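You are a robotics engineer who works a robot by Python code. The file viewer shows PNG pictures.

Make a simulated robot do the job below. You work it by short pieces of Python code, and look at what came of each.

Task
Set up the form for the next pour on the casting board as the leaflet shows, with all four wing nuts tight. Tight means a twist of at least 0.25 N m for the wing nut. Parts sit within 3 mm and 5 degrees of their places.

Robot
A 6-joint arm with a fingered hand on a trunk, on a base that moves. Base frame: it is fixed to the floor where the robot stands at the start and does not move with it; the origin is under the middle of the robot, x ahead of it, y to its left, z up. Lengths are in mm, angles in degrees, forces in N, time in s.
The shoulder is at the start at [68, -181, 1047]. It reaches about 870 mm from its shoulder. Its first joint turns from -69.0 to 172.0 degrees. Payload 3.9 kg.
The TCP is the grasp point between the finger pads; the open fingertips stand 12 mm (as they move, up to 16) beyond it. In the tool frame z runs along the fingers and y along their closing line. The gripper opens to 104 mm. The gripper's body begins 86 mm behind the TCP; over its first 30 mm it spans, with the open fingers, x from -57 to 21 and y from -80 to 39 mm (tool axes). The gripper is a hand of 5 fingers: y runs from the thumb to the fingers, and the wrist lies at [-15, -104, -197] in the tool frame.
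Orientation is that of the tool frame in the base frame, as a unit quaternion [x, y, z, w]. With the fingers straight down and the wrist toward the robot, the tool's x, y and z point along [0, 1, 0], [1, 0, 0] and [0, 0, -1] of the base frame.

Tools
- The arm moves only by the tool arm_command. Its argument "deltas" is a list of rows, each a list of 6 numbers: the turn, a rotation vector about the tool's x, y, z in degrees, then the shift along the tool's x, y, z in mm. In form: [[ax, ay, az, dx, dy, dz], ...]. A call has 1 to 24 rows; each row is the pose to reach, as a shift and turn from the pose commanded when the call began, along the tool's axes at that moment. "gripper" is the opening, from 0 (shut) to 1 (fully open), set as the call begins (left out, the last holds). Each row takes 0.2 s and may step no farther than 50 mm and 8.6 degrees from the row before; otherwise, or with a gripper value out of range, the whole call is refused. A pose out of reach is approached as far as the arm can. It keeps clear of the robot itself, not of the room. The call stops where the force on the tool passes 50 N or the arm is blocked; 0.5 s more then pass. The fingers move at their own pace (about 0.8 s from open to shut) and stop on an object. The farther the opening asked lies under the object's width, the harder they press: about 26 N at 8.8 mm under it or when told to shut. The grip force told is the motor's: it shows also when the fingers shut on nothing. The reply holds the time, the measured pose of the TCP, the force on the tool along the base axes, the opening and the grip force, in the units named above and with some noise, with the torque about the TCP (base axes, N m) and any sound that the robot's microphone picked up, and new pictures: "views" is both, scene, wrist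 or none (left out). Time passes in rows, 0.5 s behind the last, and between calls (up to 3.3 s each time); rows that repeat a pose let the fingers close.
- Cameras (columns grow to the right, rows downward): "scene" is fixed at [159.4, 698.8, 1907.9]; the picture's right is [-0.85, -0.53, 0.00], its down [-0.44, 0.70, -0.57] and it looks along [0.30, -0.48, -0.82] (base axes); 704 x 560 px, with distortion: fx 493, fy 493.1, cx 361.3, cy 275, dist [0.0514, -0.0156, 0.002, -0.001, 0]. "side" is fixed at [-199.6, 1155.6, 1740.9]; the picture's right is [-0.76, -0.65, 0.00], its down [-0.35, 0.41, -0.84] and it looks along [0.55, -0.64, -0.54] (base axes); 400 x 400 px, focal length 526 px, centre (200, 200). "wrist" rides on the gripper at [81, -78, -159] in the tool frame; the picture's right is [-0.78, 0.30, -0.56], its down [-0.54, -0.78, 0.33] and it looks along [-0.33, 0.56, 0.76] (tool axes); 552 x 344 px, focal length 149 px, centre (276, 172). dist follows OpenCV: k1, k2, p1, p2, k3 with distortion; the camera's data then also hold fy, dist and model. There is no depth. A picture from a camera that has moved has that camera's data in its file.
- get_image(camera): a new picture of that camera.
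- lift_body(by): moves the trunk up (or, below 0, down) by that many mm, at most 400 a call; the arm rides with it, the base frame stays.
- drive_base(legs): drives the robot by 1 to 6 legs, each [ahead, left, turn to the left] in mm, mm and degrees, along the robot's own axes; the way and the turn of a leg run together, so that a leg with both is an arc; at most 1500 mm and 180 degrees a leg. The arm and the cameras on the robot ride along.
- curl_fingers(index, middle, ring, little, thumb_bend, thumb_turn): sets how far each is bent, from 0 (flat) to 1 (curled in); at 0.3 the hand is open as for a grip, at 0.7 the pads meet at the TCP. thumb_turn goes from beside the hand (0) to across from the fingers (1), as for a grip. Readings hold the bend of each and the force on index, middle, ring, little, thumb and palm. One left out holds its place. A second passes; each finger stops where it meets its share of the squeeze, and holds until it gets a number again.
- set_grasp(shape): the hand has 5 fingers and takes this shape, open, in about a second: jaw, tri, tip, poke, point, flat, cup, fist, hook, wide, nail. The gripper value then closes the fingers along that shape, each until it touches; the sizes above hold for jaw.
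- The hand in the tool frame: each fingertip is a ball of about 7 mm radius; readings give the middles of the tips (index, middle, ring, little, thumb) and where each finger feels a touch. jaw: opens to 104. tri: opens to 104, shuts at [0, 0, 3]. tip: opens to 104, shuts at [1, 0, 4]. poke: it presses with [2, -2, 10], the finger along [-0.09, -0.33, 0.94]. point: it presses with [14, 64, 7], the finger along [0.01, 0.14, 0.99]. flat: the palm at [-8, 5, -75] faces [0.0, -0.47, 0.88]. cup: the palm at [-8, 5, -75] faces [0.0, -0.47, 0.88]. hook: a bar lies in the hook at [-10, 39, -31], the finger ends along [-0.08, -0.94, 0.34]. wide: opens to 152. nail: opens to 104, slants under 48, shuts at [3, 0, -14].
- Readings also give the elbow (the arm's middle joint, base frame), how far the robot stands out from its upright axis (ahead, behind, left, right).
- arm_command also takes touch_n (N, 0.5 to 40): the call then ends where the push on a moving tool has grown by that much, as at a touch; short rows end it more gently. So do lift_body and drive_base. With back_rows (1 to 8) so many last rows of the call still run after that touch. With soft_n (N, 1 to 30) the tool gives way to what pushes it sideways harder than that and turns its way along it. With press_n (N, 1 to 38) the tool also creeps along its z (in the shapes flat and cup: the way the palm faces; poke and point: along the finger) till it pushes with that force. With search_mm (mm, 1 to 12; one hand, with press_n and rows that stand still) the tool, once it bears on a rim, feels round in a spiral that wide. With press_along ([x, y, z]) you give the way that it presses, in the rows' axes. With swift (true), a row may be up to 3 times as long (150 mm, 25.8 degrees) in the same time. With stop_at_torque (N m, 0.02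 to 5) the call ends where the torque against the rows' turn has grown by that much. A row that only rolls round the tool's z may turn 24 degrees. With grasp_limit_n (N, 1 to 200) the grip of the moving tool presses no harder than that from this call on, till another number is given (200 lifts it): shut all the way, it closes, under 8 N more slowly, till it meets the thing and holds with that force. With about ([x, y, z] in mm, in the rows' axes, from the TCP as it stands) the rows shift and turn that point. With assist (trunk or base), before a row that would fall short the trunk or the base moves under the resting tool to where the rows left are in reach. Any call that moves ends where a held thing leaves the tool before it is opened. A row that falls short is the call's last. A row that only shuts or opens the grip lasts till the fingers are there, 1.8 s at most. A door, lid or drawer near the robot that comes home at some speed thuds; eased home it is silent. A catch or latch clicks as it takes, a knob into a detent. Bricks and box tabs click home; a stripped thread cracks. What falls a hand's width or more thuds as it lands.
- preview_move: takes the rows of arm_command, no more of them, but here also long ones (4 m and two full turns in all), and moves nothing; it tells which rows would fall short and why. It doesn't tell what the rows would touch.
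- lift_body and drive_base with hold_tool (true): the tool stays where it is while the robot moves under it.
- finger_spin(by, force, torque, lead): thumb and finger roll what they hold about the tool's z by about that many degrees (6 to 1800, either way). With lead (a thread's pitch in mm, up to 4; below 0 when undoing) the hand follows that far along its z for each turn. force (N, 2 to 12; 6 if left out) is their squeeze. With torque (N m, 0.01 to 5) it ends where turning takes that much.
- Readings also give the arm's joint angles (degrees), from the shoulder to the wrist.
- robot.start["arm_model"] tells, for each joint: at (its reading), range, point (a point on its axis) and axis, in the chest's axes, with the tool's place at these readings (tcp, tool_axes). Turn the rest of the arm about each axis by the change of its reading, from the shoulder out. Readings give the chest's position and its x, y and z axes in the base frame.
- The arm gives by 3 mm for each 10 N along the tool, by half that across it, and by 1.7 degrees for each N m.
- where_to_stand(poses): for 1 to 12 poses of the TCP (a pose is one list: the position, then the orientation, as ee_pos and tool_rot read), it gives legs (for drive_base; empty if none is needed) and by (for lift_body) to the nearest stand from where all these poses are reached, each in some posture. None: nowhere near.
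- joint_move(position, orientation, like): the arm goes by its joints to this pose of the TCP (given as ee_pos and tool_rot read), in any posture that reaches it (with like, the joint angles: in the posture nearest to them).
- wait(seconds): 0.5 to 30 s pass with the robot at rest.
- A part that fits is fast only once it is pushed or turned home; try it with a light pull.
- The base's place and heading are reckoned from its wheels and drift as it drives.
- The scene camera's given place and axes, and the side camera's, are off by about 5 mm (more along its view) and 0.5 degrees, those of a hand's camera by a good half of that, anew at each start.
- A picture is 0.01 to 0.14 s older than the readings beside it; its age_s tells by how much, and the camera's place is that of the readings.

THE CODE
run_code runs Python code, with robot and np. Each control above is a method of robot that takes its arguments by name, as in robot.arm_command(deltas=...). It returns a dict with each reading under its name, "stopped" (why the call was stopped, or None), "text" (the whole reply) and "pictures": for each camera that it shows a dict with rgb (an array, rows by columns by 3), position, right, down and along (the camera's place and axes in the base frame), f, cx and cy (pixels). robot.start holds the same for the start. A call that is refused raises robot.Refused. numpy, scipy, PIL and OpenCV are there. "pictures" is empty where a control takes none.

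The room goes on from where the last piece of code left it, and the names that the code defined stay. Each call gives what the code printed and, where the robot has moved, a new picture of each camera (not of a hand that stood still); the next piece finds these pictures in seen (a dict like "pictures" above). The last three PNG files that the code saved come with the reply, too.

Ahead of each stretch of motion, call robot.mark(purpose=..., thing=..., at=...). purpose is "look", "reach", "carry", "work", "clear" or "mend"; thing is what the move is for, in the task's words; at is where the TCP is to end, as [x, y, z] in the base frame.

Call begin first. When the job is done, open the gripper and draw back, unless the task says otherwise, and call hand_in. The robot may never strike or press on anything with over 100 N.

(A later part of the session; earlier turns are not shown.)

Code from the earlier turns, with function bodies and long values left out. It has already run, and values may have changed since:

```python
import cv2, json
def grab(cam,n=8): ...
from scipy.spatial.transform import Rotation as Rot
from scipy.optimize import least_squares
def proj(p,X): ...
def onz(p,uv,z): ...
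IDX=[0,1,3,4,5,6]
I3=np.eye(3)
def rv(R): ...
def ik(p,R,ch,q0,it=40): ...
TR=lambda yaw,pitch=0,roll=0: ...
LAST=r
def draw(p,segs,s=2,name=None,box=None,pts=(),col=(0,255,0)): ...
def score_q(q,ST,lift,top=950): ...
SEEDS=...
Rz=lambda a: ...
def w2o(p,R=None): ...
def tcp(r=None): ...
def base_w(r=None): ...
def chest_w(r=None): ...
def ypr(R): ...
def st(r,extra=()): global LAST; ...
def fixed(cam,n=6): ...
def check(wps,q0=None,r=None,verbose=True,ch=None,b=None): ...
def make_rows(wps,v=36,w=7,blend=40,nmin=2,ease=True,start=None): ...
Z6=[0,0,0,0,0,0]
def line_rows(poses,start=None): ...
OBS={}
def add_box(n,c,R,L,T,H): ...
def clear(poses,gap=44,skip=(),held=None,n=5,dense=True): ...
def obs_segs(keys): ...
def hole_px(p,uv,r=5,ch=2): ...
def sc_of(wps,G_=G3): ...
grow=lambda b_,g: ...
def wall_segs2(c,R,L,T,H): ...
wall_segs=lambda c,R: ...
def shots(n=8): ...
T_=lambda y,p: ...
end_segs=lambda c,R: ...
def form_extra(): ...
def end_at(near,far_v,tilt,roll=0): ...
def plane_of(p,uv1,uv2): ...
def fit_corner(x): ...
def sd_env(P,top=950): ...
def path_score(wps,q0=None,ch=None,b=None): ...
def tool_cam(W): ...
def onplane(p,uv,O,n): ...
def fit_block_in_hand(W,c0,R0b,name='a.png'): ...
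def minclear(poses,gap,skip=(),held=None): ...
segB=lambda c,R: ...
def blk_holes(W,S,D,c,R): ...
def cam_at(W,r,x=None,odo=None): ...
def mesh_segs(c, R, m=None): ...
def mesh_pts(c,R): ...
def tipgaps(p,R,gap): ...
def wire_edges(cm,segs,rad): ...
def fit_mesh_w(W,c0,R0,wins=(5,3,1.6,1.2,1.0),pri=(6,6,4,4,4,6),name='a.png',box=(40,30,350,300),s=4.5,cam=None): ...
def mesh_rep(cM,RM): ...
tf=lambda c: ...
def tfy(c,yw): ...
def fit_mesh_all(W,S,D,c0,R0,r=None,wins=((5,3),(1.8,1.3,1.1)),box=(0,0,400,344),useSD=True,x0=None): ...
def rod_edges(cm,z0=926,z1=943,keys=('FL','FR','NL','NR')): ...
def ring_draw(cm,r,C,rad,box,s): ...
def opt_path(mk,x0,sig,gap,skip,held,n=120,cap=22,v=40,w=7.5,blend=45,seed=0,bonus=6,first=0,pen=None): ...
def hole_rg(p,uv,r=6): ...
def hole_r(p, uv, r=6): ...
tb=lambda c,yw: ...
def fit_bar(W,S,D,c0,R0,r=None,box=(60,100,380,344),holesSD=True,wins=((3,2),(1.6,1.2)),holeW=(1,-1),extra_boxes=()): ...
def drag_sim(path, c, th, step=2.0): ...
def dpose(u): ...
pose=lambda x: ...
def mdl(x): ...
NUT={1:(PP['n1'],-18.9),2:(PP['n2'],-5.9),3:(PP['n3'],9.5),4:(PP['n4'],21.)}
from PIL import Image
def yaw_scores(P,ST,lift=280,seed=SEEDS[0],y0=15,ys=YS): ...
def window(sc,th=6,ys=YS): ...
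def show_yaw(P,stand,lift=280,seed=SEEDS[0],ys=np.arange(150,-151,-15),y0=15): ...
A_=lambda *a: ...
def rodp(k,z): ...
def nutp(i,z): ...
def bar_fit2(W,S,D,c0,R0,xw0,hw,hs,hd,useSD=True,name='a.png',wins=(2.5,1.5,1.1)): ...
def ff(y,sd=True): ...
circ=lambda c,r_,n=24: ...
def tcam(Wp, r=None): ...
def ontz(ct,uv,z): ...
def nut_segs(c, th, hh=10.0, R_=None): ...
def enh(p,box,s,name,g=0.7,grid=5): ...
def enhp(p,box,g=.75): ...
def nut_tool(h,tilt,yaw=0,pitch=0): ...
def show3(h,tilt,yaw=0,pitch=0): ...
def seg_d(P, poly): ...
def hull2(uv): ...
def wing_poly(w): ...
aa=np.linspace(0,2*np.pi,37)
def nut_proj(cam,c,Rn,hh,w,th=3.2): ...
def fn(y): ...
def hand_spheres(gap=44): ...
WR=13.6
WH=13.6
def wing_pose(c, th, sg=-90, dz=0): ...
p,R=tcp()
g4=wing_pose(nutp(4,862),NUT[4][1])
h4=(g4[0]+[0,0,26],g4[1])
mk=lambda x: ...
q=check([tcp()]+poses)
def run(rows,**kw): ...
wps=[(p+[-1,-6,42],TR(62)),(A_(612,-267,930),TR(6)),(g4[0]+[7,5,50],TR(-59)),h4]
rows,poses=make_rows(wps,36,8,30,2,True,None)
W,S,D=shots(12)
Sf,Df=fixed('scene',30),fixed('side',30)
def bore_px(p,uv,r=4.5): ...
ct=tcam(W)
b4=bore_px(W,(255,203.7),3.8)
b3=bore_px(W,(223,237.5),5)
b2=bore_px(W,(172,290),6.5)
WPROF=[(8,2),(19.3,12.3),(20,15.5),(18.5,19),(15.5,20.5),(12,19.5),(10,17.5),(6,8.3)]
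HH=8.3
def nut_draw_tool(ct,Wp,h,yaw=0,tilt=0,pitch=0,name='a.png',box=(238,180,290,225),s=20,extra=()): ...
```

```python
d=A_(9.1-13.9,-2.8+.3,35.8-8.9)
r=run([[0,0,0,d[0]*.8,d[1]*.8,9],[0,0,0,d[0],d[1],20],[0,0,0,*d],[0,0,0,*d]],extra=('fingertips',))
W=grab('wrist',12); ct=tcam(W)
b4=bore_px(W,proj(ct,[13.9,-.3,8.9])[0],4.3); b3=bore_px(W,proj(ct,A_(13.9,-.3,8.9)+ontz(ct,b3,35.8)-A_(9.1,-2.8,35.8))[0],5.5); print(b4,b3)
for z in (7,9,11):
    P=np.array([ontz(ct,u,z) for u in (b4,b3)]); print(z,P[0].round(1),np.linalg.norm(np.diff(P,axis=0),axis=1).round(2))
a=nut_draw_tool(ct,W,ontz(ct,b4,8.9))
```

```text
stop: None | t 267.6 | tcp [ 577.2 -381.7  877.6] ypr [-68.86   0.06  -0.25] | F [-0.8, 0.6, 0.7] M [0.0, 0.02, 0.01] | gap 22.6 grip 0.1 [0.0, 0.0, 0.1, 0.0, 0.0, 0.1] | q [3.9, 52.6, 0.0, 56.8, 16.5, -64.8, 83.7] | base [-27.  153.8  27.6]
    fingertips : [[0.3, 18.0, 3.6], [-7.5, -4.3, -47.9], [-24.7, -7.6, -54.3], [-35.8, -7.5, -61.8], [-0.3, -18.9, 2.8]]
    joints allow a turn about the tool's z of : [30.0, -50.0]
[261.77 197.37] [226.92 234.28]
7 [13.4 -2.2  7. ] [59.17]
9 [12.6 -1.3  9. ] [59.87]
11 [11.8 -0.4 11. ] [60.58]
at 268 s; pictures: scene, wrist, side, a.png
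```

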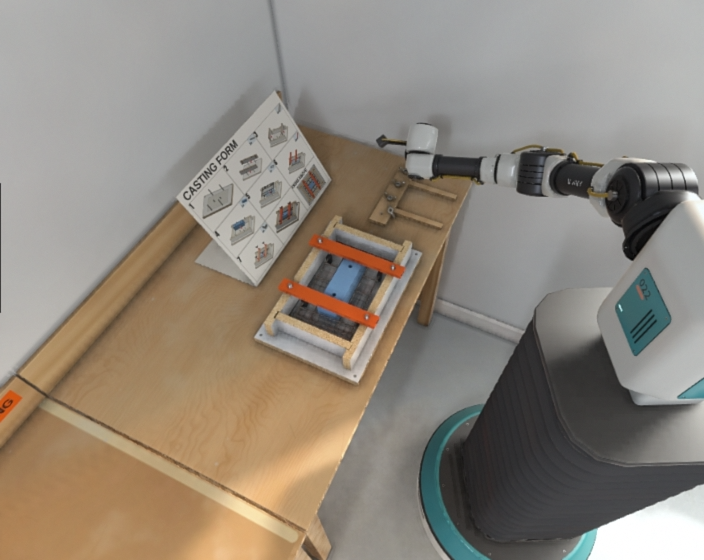

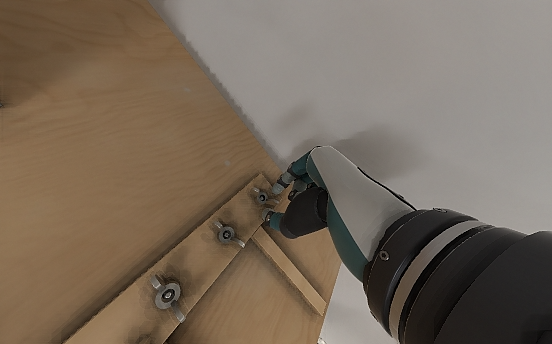

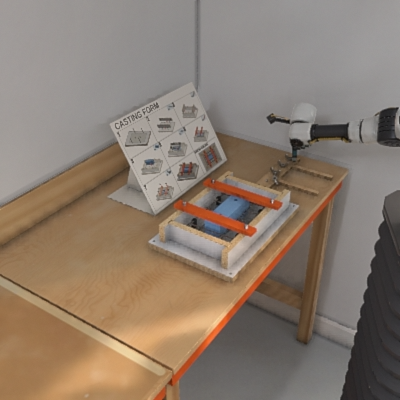

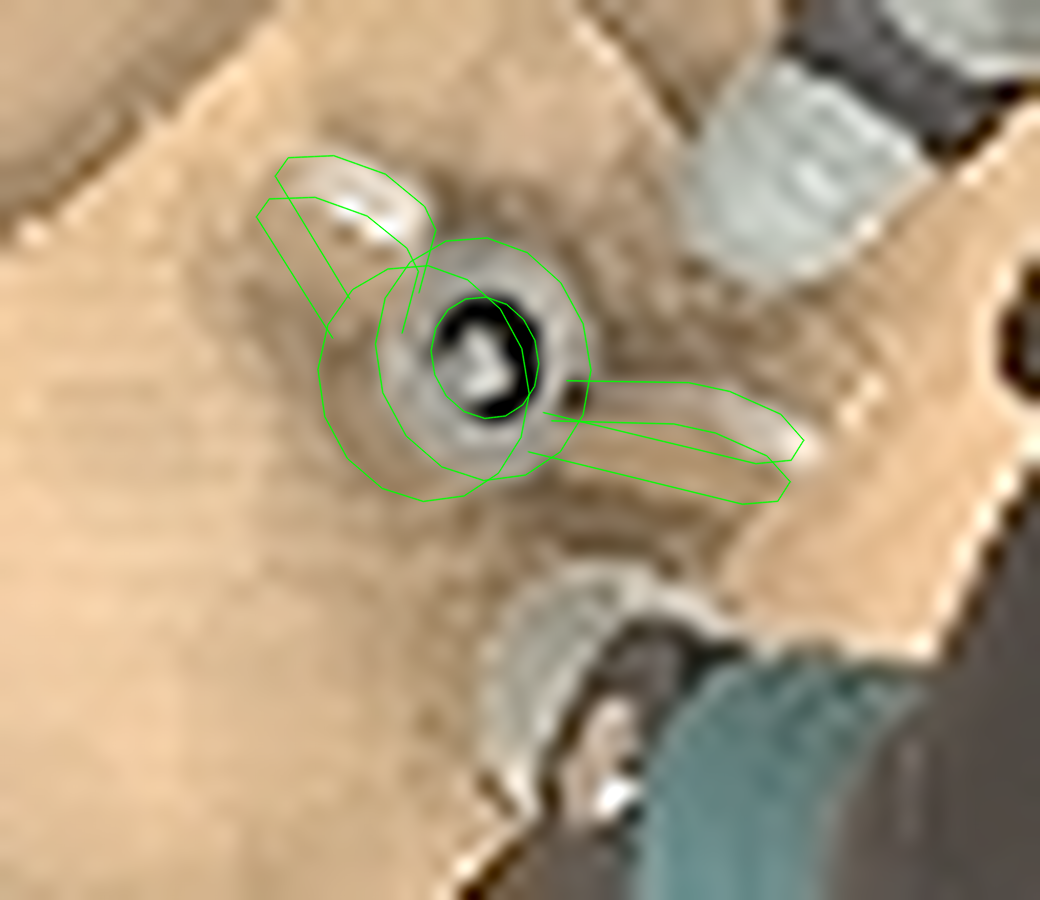

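```python
r=run([[0,0,0,-1,-.7,0]]*3,gripper=0.01,grasp_limit_n=8,extra=('fingertips','bend'))
W=grab('wrist',12); ct=tcam(W)
a=nut_draw_tool(ct,W,A_(13.6,-.6,9.2))
```

```text
stop: None | t 268.7 | tcp [ 575.6 -382.4  879.6] ypr [-68.86   0.17  -0.28] | F [0.0, -0.1, 0.0] M [-0.02, -0.01, 0.01] | gap 0.0 grip 5.2 [1.4, 0.0, 0.1, 0.1, 1.5, 0.0] | q [3.3, 52.8, 0.0, 57.3, 16.8, -64.9, 84.1] | base [-27.  153.8  27.6]
    mean force : [-0.1, -0.12, 0.14]
    bend : [0.67, 0.93, 0.95, 0.96, 0.7, 1.0]
    fingertips : [[1.6, 6.7, 5.3], [-7.5, -4.3, -47.9], [-24.7, -7.6, -54.3], [-35.8, -7.5, -61.8], [0.4, -9.3, 4.2]]
    touch : [[1.6, 1.1, 5.4], None, None, None, [0.4, -2.4, 3.4]]
    joints allow a turn about the tool's z of : [30.0, -50.0]
at 269 s; pictures: scene, wrist, side, a.png
```

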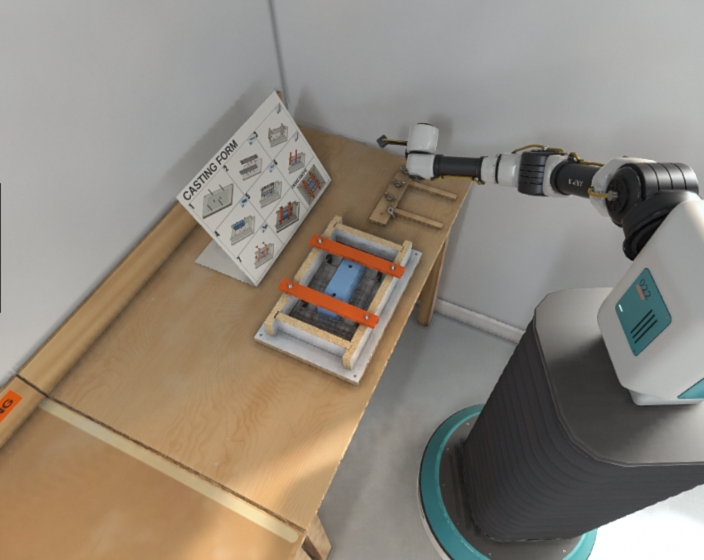

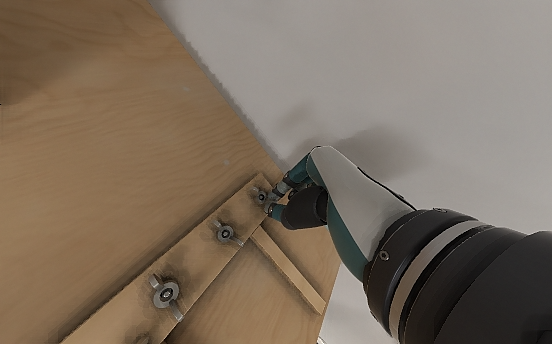

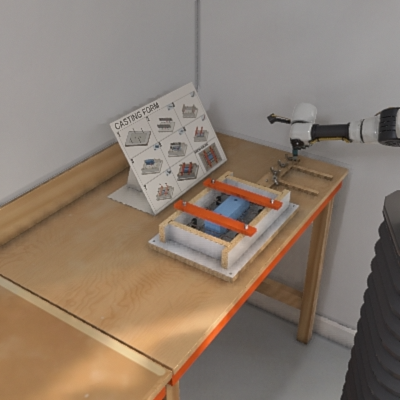

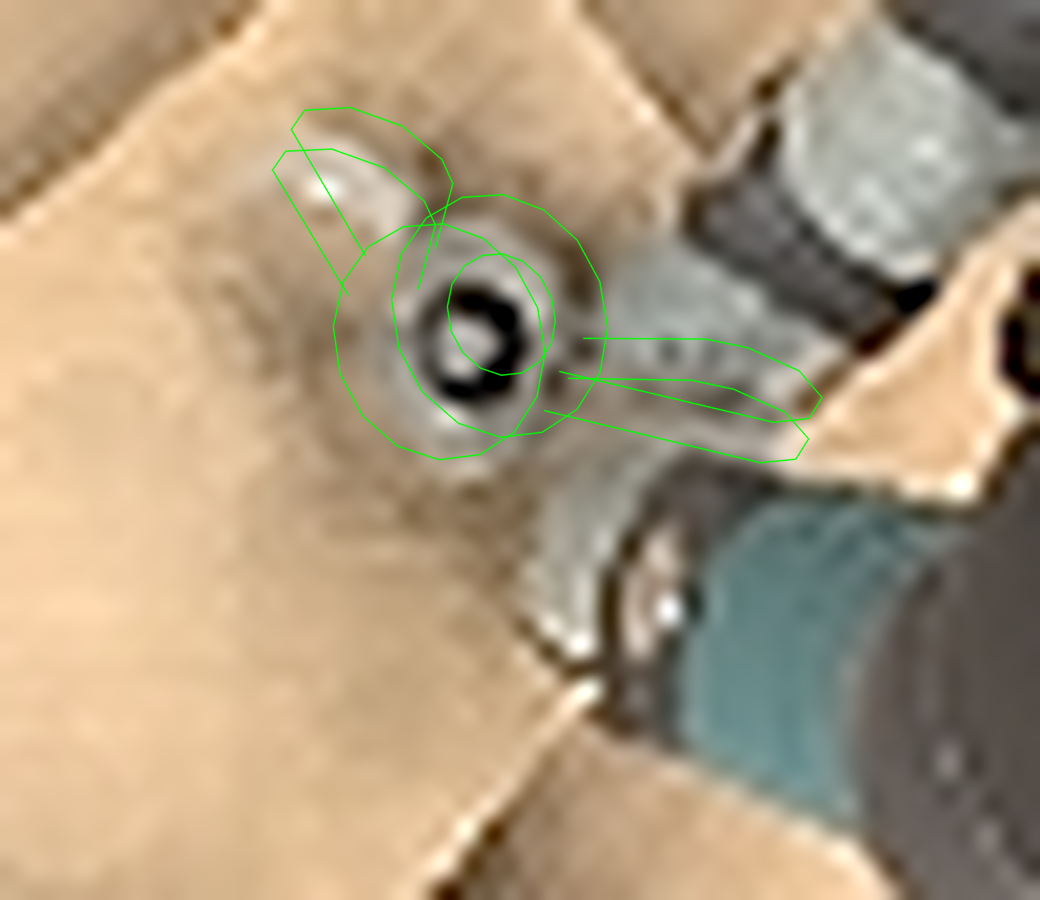

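```python
r=run([Z6]*3 if not isinstance(Z6[0],list) else Z6*3,gripper=0,grasp_limit_n=12,extra=('fingertips','bend'))
W=grab('wrist',12); ct=tcam(W); b=bore_px(W,(261,196.7),4.3); print(b,ontz(ct,b,10))
a=nut_draw_tool(ct,W,ontz(ct,b,10))
```

```text
stop: None | t 269.7 | tcp [ 574.4 -382.9  879. ] ypr [-68.97   0.06  -0.25] | F [-0.3, -1.4, 0.3] M [0.02, 0.0, -0.06] | gap 0.0 grip 11.8 [11.1, 0.1, 0.1, 0.1, 9.5, 0.1] | q [3.3, 52.8, 0.0, 57.3, 16.7, -65.0, 84.2] | base [-27.  153.8  27.6]
    mean force : [0.15, -1.06, 0.21]
    bend : [0.7, 0.99, 1.0, 1.0, 0.69, 1.0]
    fingertips : [[4.1, 4.9, 4.2], [-8.7, -4.0, -56.4], [-24.9, -6.7, -62.5], [-36.2, -6.3, -68.4], [0.6, -8.1, 1.4]]
    touch : [[3.6, 1.4, 3.5], None, None, None, [0.8, -3.2, 2.5]]
    joints allow a turn about the tool's z of : [30.0, -50.0]
[261.32 198.42] [13.64 -5.26 10.  ]
at 270 s; pictures: scene, wrist, side, a.png
```

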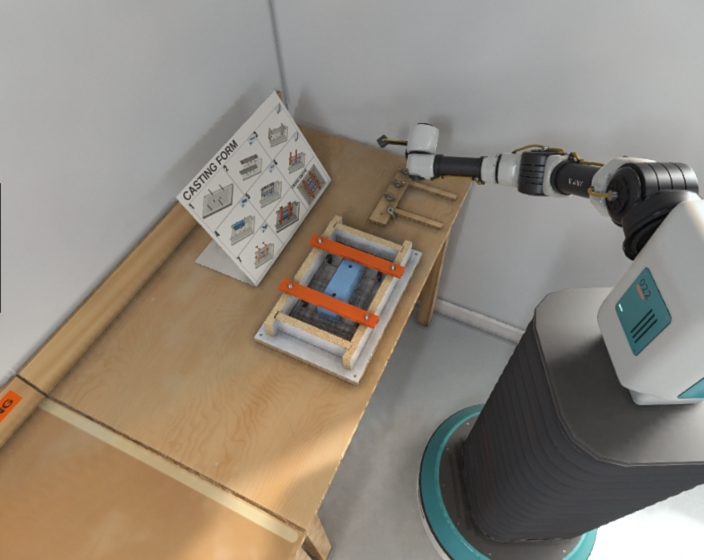

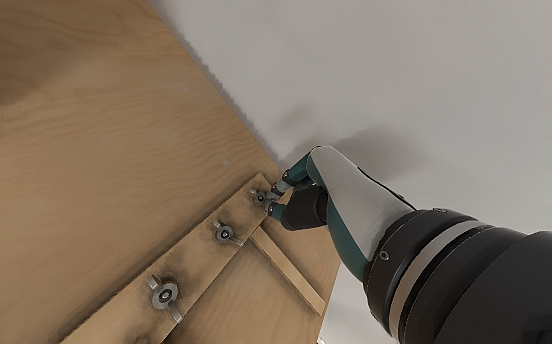

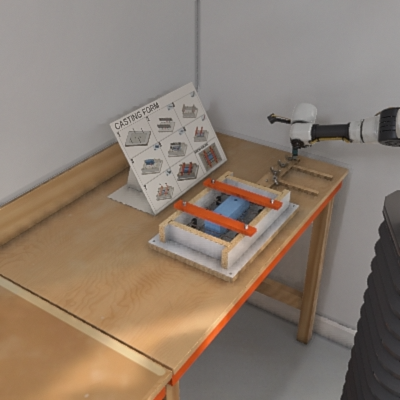

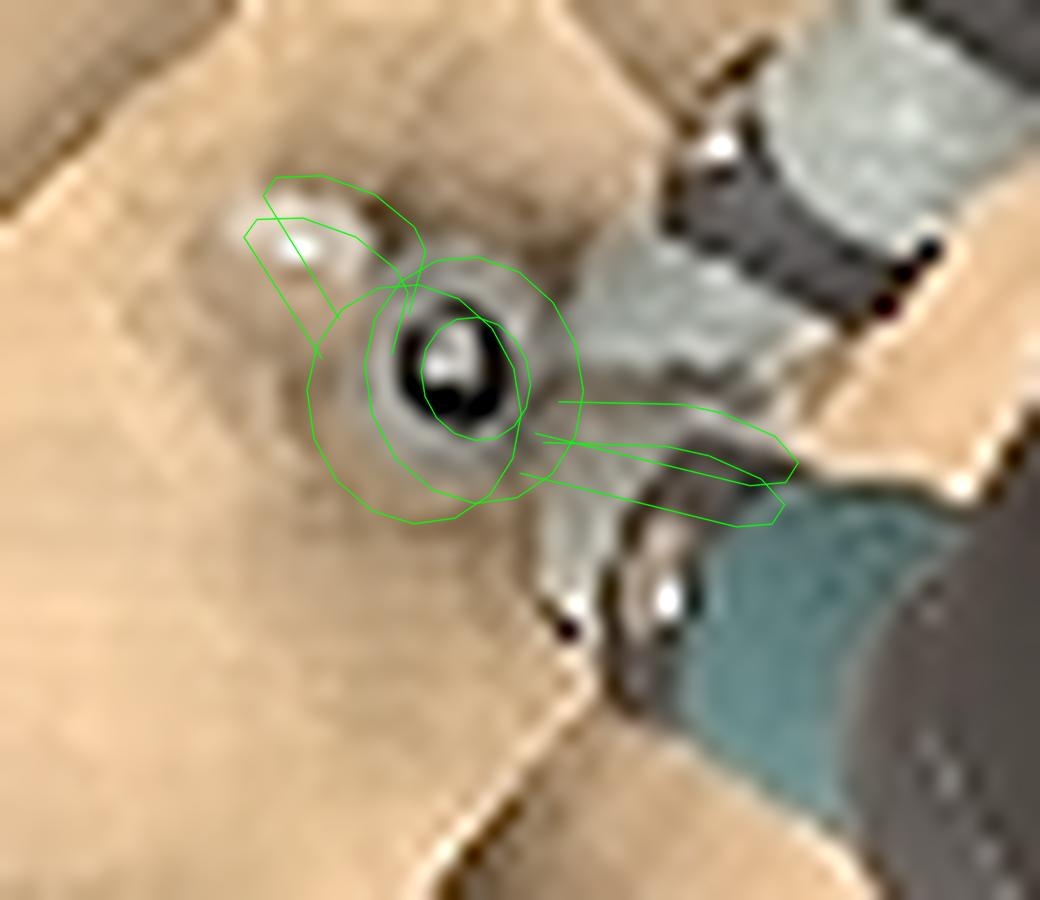

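```python
robot.mark(purpose='carry',thing='wing nut 4',at=w2o(rodp('FR',962)).tolist())
r=run([[0,0,0,0,.5,0],[0,0,0,0,.8,-1],[0,0,0,0,.8,-5],[0,0,0,0,.8,-11],[0,0,0,0,.8,-16],[0,0,0,0,.8,-16]],grasp_limit_n=7,extra=('fingertips','bend'))
W,S,D=shots(20); ct=tcam(W); a=enh(W,(245,183,287,217),24,'a.png')
a=enh(S,(392,155,420,183),30,'s.png'); a=enh(D,(278,140,304,166),32,'d.png')
```

```text
stop: None | t 271.1 | tcp [ 575.6 -381.6  893.6] ypr [-68.86  -0.06  -0.22] | F [0.9, 1.1, -0.1] M [-0.02, 0.02, 0.03] | gap 0.0 grip 7.2 [6.7, 0.1, 0.0, 0.1, 6.7, 0.1] | q [0.9, 55.2, 0.0, 61.0, 19.3, -67.0, 85.3] | base [-27.  153.8  27.6]
    bend : [0.7, 1.0, 1.0, 1.0, 0.69, 1.0]
    fingertips : [[3.5, 5.1, 3.5], [-8.5, -1.8, -58.3], [-25.3, -5.2, -64.8], [-37.0, -5.2, -69.9], [0.6, -8.9, 3.1]]
    touch : [[1.9, -0.5, 4.1], None, None, None, [0.9, -2.8, 3.0]]
    joints allow a turn about the tool's z of : [30.0, -50.0]
at 271 s; pictures: scene, wrist, side, a.png, s.png, d.png
```

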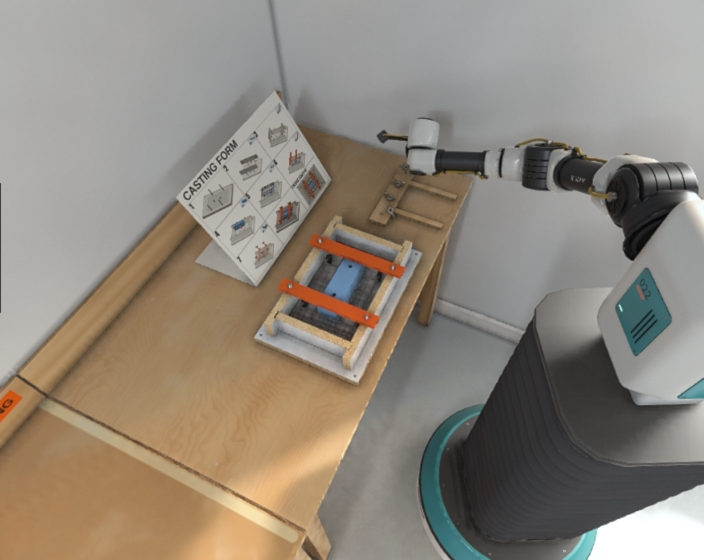

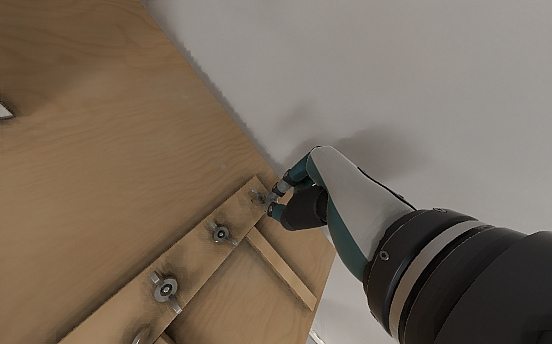

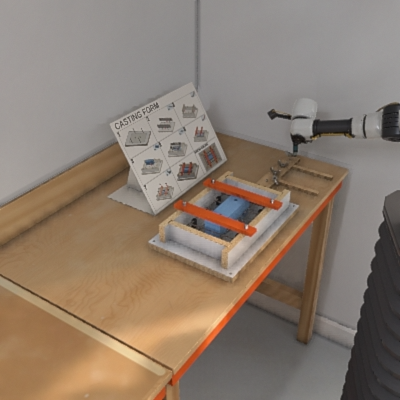

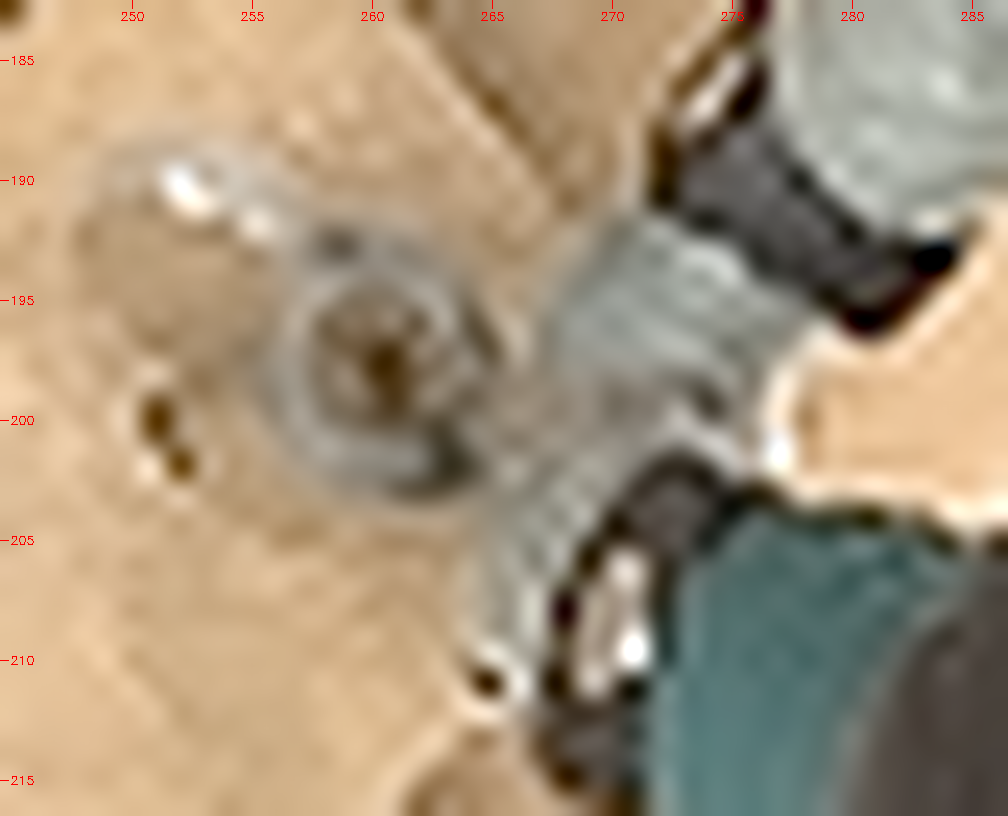

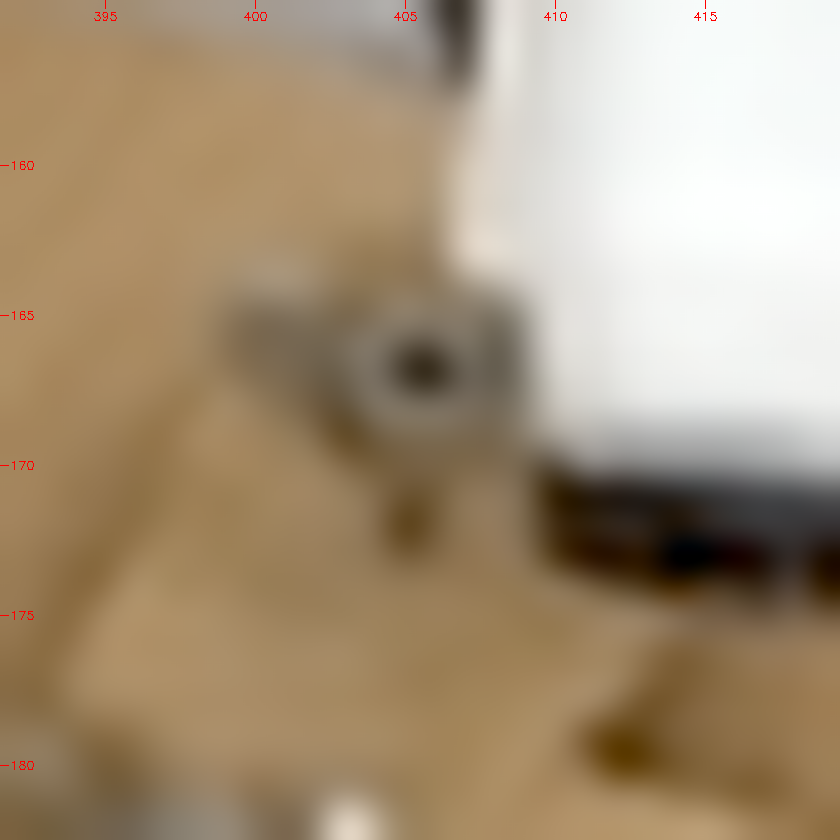

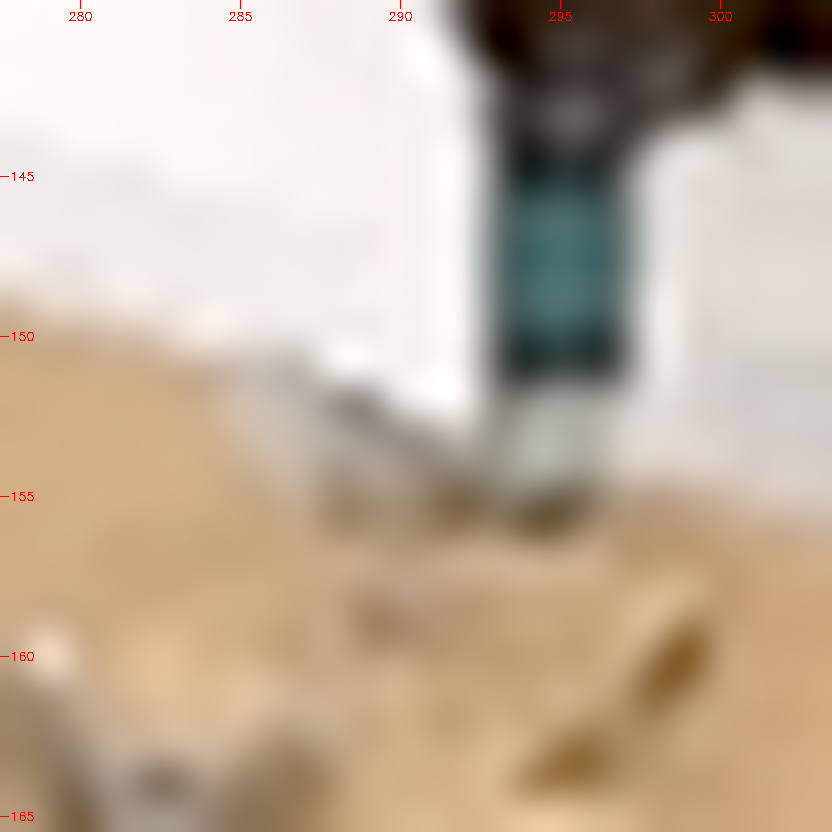

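```python
def nut_R(yaw,pitch,tilt): return Rot.from_euler('ZYX',[yaw,pitch,tilt],degrees=True).as_matrix()@np.diag([1,-1,-1.])
WP=np.array(WPROF,float)
def nut_sil(cam,h,Rn):
    L=lambda X: proj(cam,h+(np.array(X)-[0,0,HH])@Rn.T); ring=lambda r_,z: np.c_[r_*np.cos(aa),r_*np.sin(aa),np.full(len(aa),z)]
    wg=lambda s_: hull2(L(np.vstack([np.c_[s_*WP[:,0],np.full(len(WP),y_),WP[:,1]] for y_ in(-1.6,1.6)])))
    return dict(top=L(ring(8,HH)),bore=L(ring(4,HH)),A=wg(1),B=wg(-1),hub=hull2(L(np.vstack([ring(8,0),ring(8,HH)]))))
def fit_inhand(ct,obs,y0,pinch,name='a.png',Wp=None,more=None):
    def f(y):
        Rn=nut_R(*y[3:]); m=nut_sil(ct,y[:3],Rn); pl=Rn.T@(pinch-y[:3])+[0,0,HH]
        r_=[seg_d(np.array(v),m[k])/.4 for k,v in obs.items()]+[[pl[1]/.7,(pl[0]+12.5)/2,(pl[2]-14)/2,y[4]/15]]
        if more: r_.append(more(y[:3],Rn))
        return np.concatenate(r_)
    so=least_squares(f,y0); y=so.x; sd=np.sqrt(np.diag(np.linalg.pinv(so.jac.T@so.jac)))
    print('hub top',y[:3].round(1),'yaw,pitch,tilt',y[3:].round(1),'sd',sd.round(1),'res',so.fun.round(1),'pinch',(nut_R(*y[3:]).T@(pinch-y[:3])+[0,0,HH]).round(1))
    nut_draw_tool(ct,Wp or W,y[:3],y[3],y[5],y[4],name=name,box=(243,182,287,217),s=24); return y
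obs=dict(bore=[(257.3,197.5),(260.3,194.2),(263.2,197.3),(260.5,200.5)],top=[(255.2,198),(258,202.6),(261.5,203.6),(261,191.8),(263.8,194.3)],A=[(256.5,191.0),(254,189.0),(251.3,188.0),(248.7,189.2),(247.3,192),(247.7,195.3)])
y=fit_inhand(ct,obs,[14,-4,10,-12,0,8],A_(1.8,-1.8,3.4))
p,R=tcp(); off=A_(*nutp(4,0))-0
c,Rn=nut_tool(y[:3],y[5],y[3],y[4]); c=y[:3]-Rn[:,2]*HH
hw_=p+R@y[:3]; uvS=proj(S,hw_)[0]; print(uvS,proj(D,hw_)); dS=onz(S,(405.6,166.8),hw_[2])-hw_; print(dS)
sw=[(p+R@a_+dS,p+R@b_+dS) for a_,b_ in nut_segs(c,0,HH,Rn)]
bs,bd=(394,157,416,179),(280,143,302,165)
Image.fromarray(np.hstack([draw(enhp(S,bs),sw,30,None,box=bs),draw(enhp(D,bd),sw,30,None,box=bd)])).save('b.png')
```

```text
hub top [15.3 -4.6  6.1] yaw,pitch,tilt [-12.4  -3.6  12.1] sd [0.8 0.7 1.6 2.2 2.7 3.1] res [ 0.4  1.2  0.6  0.1  1.3  0.3  0.3  0.8  0.5  0.5  0.1  1.2  0.2  0.   2.5  0.8 -0.7 -2.  -0.2] pinch [-13.9   0.5  10.1]
[406.91 166.83] [[291.32 153.5 ]]
[3.55 1.48 0.  ]
at 271 s; pictures: a.png, b.png
```

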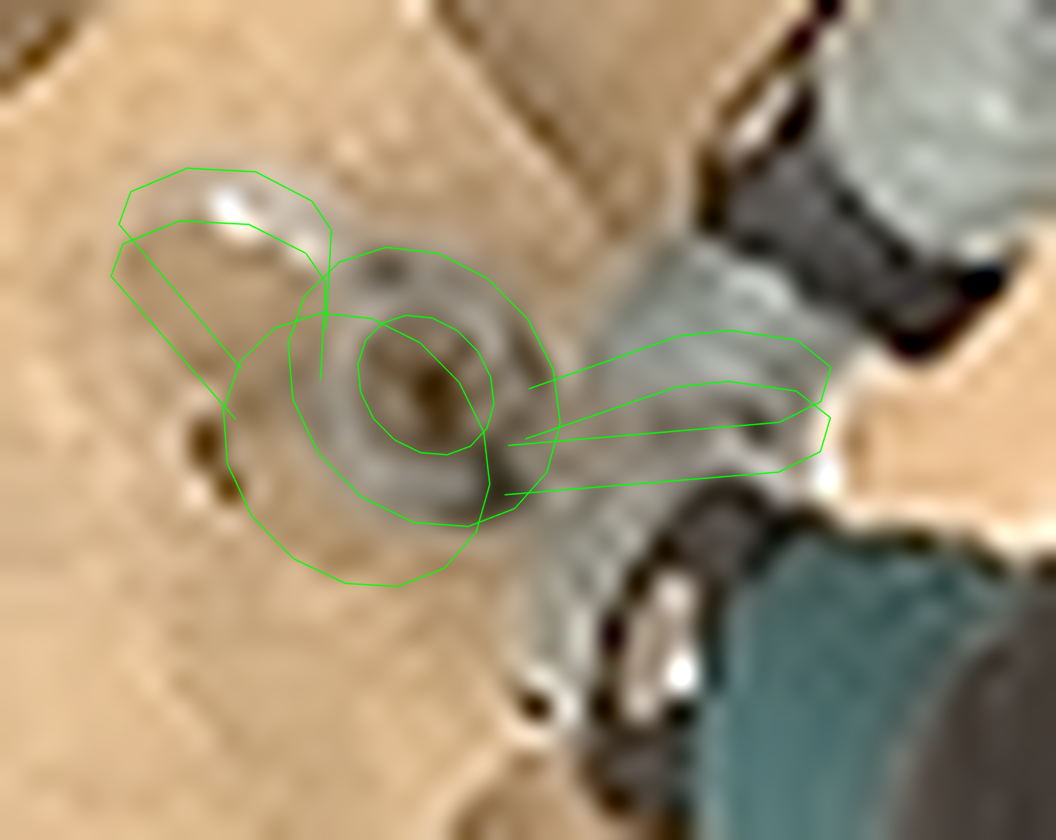

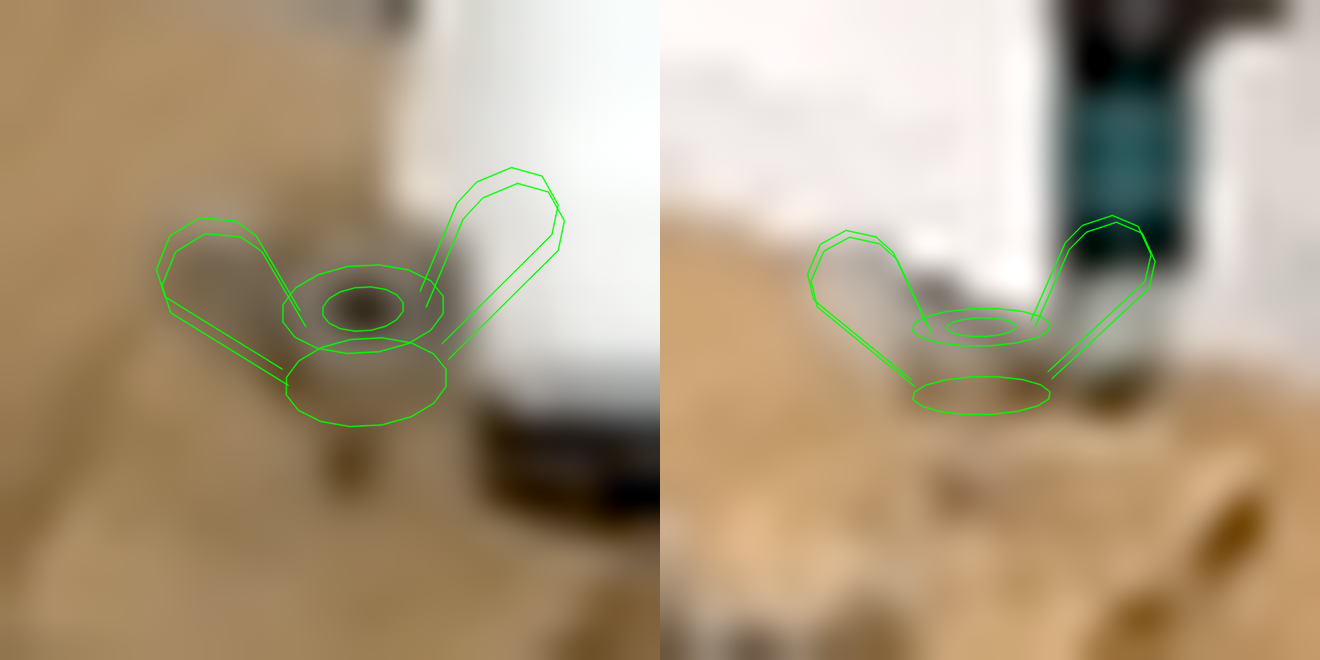

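```python
NT=dict(c=y[:3]-nut_R(*y[3:])[:,2]*HH,R=nut_R(*y[3:]))
def tool_nut(P,yaw,NT_=None):
    # tool pose that holds the nut upright with its bottom centre at P; yaw is about that of the tool
    n_=NT_ or NT; Rw=TR(yaw)@np.diag([1,-1,-1.]); Rt=Rw@n_['R'].T; return np.array(P,float)-Rt@n_['c'],Rt
def sweep(k,z,ys,NT_=None,q0=None,ch=None,b=None):
    ch=chest_w() if ch is None else ch; b=base_w() if b is None else b; out={}
    i0=int(np.argmin(abs(np.array(ys)-15)))
    for rng_ in (range(i0,len(ys)),range(i0,-1,-1)):
        q=SEEDS[0].copy()
        for i in rng_:
            P,Rt=tool_nut(rodp(k,z),ys[i],NT_); q,e=ik(P,Rt,ch,q); out[ys[i]]=(q[IDX].round(0),round(e,1),score_q(q[None],np.array([b]),280)[0].round(0))
    for a_ in ys: print(a_,*out[a_])
print(NT['c'].round(1),ypr(tool_nut(rodp('FR',946),0)[1]).round(1))
sweep('FR',946,list(range(135,-121,-15)))
```

```text
[14.4 -6.2 14.2] [-11.5   6.1 -11.1]
135 [  54.   25.   41.   53. -115. -112.] 104.3 [  0.  78.  83. 107.]
120 [  53.   28.   41.   59. -115.  -99.] 109.6 [  0.  81.  79. 107.]
105 [  51.   32.   41.   66. -107.  -87.] 91.2 [ 8. 84. 75. 99.]
90 [ 49.  34.  41.  70. -92. -75.] 44.0 [23. 86. 69. 84.]
75 [ 47.  36.  41.  69. -77. -64.] 0.0 [26. 88. 66. 69.]
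60 [ 31.  39.  64.  67. -65. -39.] 0.0 [49. 81. 66. 57.]
45 [ 22.  38.  77.  54. -56. -16.] 0.0 [59. 76. 58. 48.]
30 [ 17.  35.  84.  35. -54.   8.] 0.0 [58. 68. 52. 46.]
15 [ 16.  30.  86.  15. -56.  28.] 0.0 [53. 58. 47. 48.]
0 [ 17.  25.  86.  -2. -62.  43.] 0.0 [48. 47. 43. 54.]
-15 [ 20.  19.  82. -17. -69.  57.] 0.0 [42. 37. 40. 61.]
-30 [ 25.  14.  76. -29. -76.  69.] 0.0 [37. 30. 38. 68.]
-45 [ 30.  11.  67. -37. -83.  82.] 0.0 [32. 29. 37. 75.]
-60 [ 38.   9.  55. -42. -91.  95.] 0.0 [24. 35. 41. 83.]
-75 [ 47.   7.  38. -42. -96. 110.] 0.0 [19. 49. 53. 88.]
-90 [ 67.   7.   2. -39. -93. 132.] 8.1 [-13.  66.  70.  85.]
-105 [  68.    7.    2.  -31. -102.  141.] 48.0 [-13.  67.  72.  94.]
-120 [  69.    8.    2.  -24. -105.  151.] 60.4 [-13.  69.  77.  97.]
at 271 s; pictures: none, as the robot has not moved
```

```python
def nut_pts(n_): 
    X=[[s_*r_,0,z] for s_ in(1,-1) for r_,z in WPROF]+[[8*np.cos(a_),8*np.sin(a_),0] for a_ in aa[::6]]
    return n_['c']+np.array(X)@n_['R'].T
p,R=tcp(); hv=tool_nut(rodp('FR',955),62); HN=nut_pts(NT)
mk=lambda x:[(p+[x[0],x[1],x[2]],TR(-69+x[3])),(A_(x[4],x[5],x[6]),TR(x[7],0,-6)),(hv[0]+[x[8],x[9],x[10]],tool_nut(rodp('FR',955),62+x[11])[1]),hv]
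wps=opt_path(mk,[10,20,45,10,660,-150,975,0,0,-15,18,-8],[8,8,8,5,15,20,8,10,4,5,4,4],3,('rodFR','n4'),HN,n=80,v=36,w=7.5,blend=30,first=2,cap=20)
rows,poses=make_rows(wps,36,7.5,30,2,True,None); print(np.array([np.r_[p_,ypr(R_)] for p_,R_ in poses]).round(0)); q=check([tcp()]+poses); OBS.pop('n4'); clear([tcp()]+poses,3,(),HN)
r=run(line_rows(poses+[poses[-1]]),extra=('fingertips',))
W,S,D=shots(20); ct=tcam(W); a=enh(W,(235,178,287,222),20,'a.png')
a=enh(S,(305,220,335,250),28,'s.png'); a=enh(D,(198,162,228,192),28,'d.png')
```

```text
[  10.   20.   45.   10.  660. -150.  975.    0.    0.  -15.   18.   -8.] (np.float64(43.5), (np.float64(21.7), 'bar2'), 18)
[[ 579. -374.  911.  -65.   -0.   -0.]
 [ 587. -356.  935.  -58.    0.   -0.]
 [ 596. -332.  944.  -51.    0.   -1.]
 [ 605. -306.  948.  -43.    1.   -2.]
 [ 614. -280.  953.  -36.    1.   -2.]
 [ 624. -254.  957.  -29.    1.   -3.]
 [ 633. -228.  962.  -22.    1.   -4.]
 [ 642. -202.  966.  -14.    1.   -5.]
 [ 651. -176.  971.   -7.    0.   -5.]
 [ 659. -150.  974.    0.    0.   -6.]
 [ 664. -126.  977.    7.    1.   -7.]
 [ 669. -102.  979.   14.    2.   -7.]
 [ 673.  -77.  981.   22.    4.   -8.]
 [ 678.  -53.  983.   29.    5.   -9.]
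 [ 682.  -29.  985.   36.    5.  -10.]
 [ 685.   -8.  982.   43.    6.  -11.]
 [ 686.    3.  973.   48.    6.  -11.]
 [ 686.    8.  969.   51.    6.  -11.]]
  check: joint margin 43, self 165 mm, room 92 mm, |q6| 53 end q [ 33.  39.  63.  68. -67. -41.]
  clear: [('rodFR', 9, 'held'), ('plank', 16, 'held'), ('bar2', 22, 'held'), ('table', 28, 'held'), ('wF', 32, 'held')]
stop: None | t 275.3 | tcp [687.7   6.3 970. ] ypr [ 50.66   6.23 -11.12] | F [0.0, 0.2, -1.0] M [0.0, 0.01, 0.0] | gap 0.0 grip 7.1 [5.9, 0.0, 0.0, 0.1, 6.1, 0.1] | q [32.5, 39.6, 0.0, 64.4, 68.3, -67.4, -40.5] | base [-27.  153.8  27.6]
    fingertips : [[1.1, 4.9, 3.9], [-8.5, -1.8, -58.3], [-25.3, -5.2, -64.8], [-37.0, -5.2, -69.9], [0.6, -8.9, 3.1]]
    touch : [[0.7, 0.0, 3.6], None, None, None, [1.2, -2.9, 2.9]]
    joints allow a turn about the tool's z of : [140.0, -20.0]
at 275 s; pictures: scene, wrist, side, a.png, s.png, d.png
```

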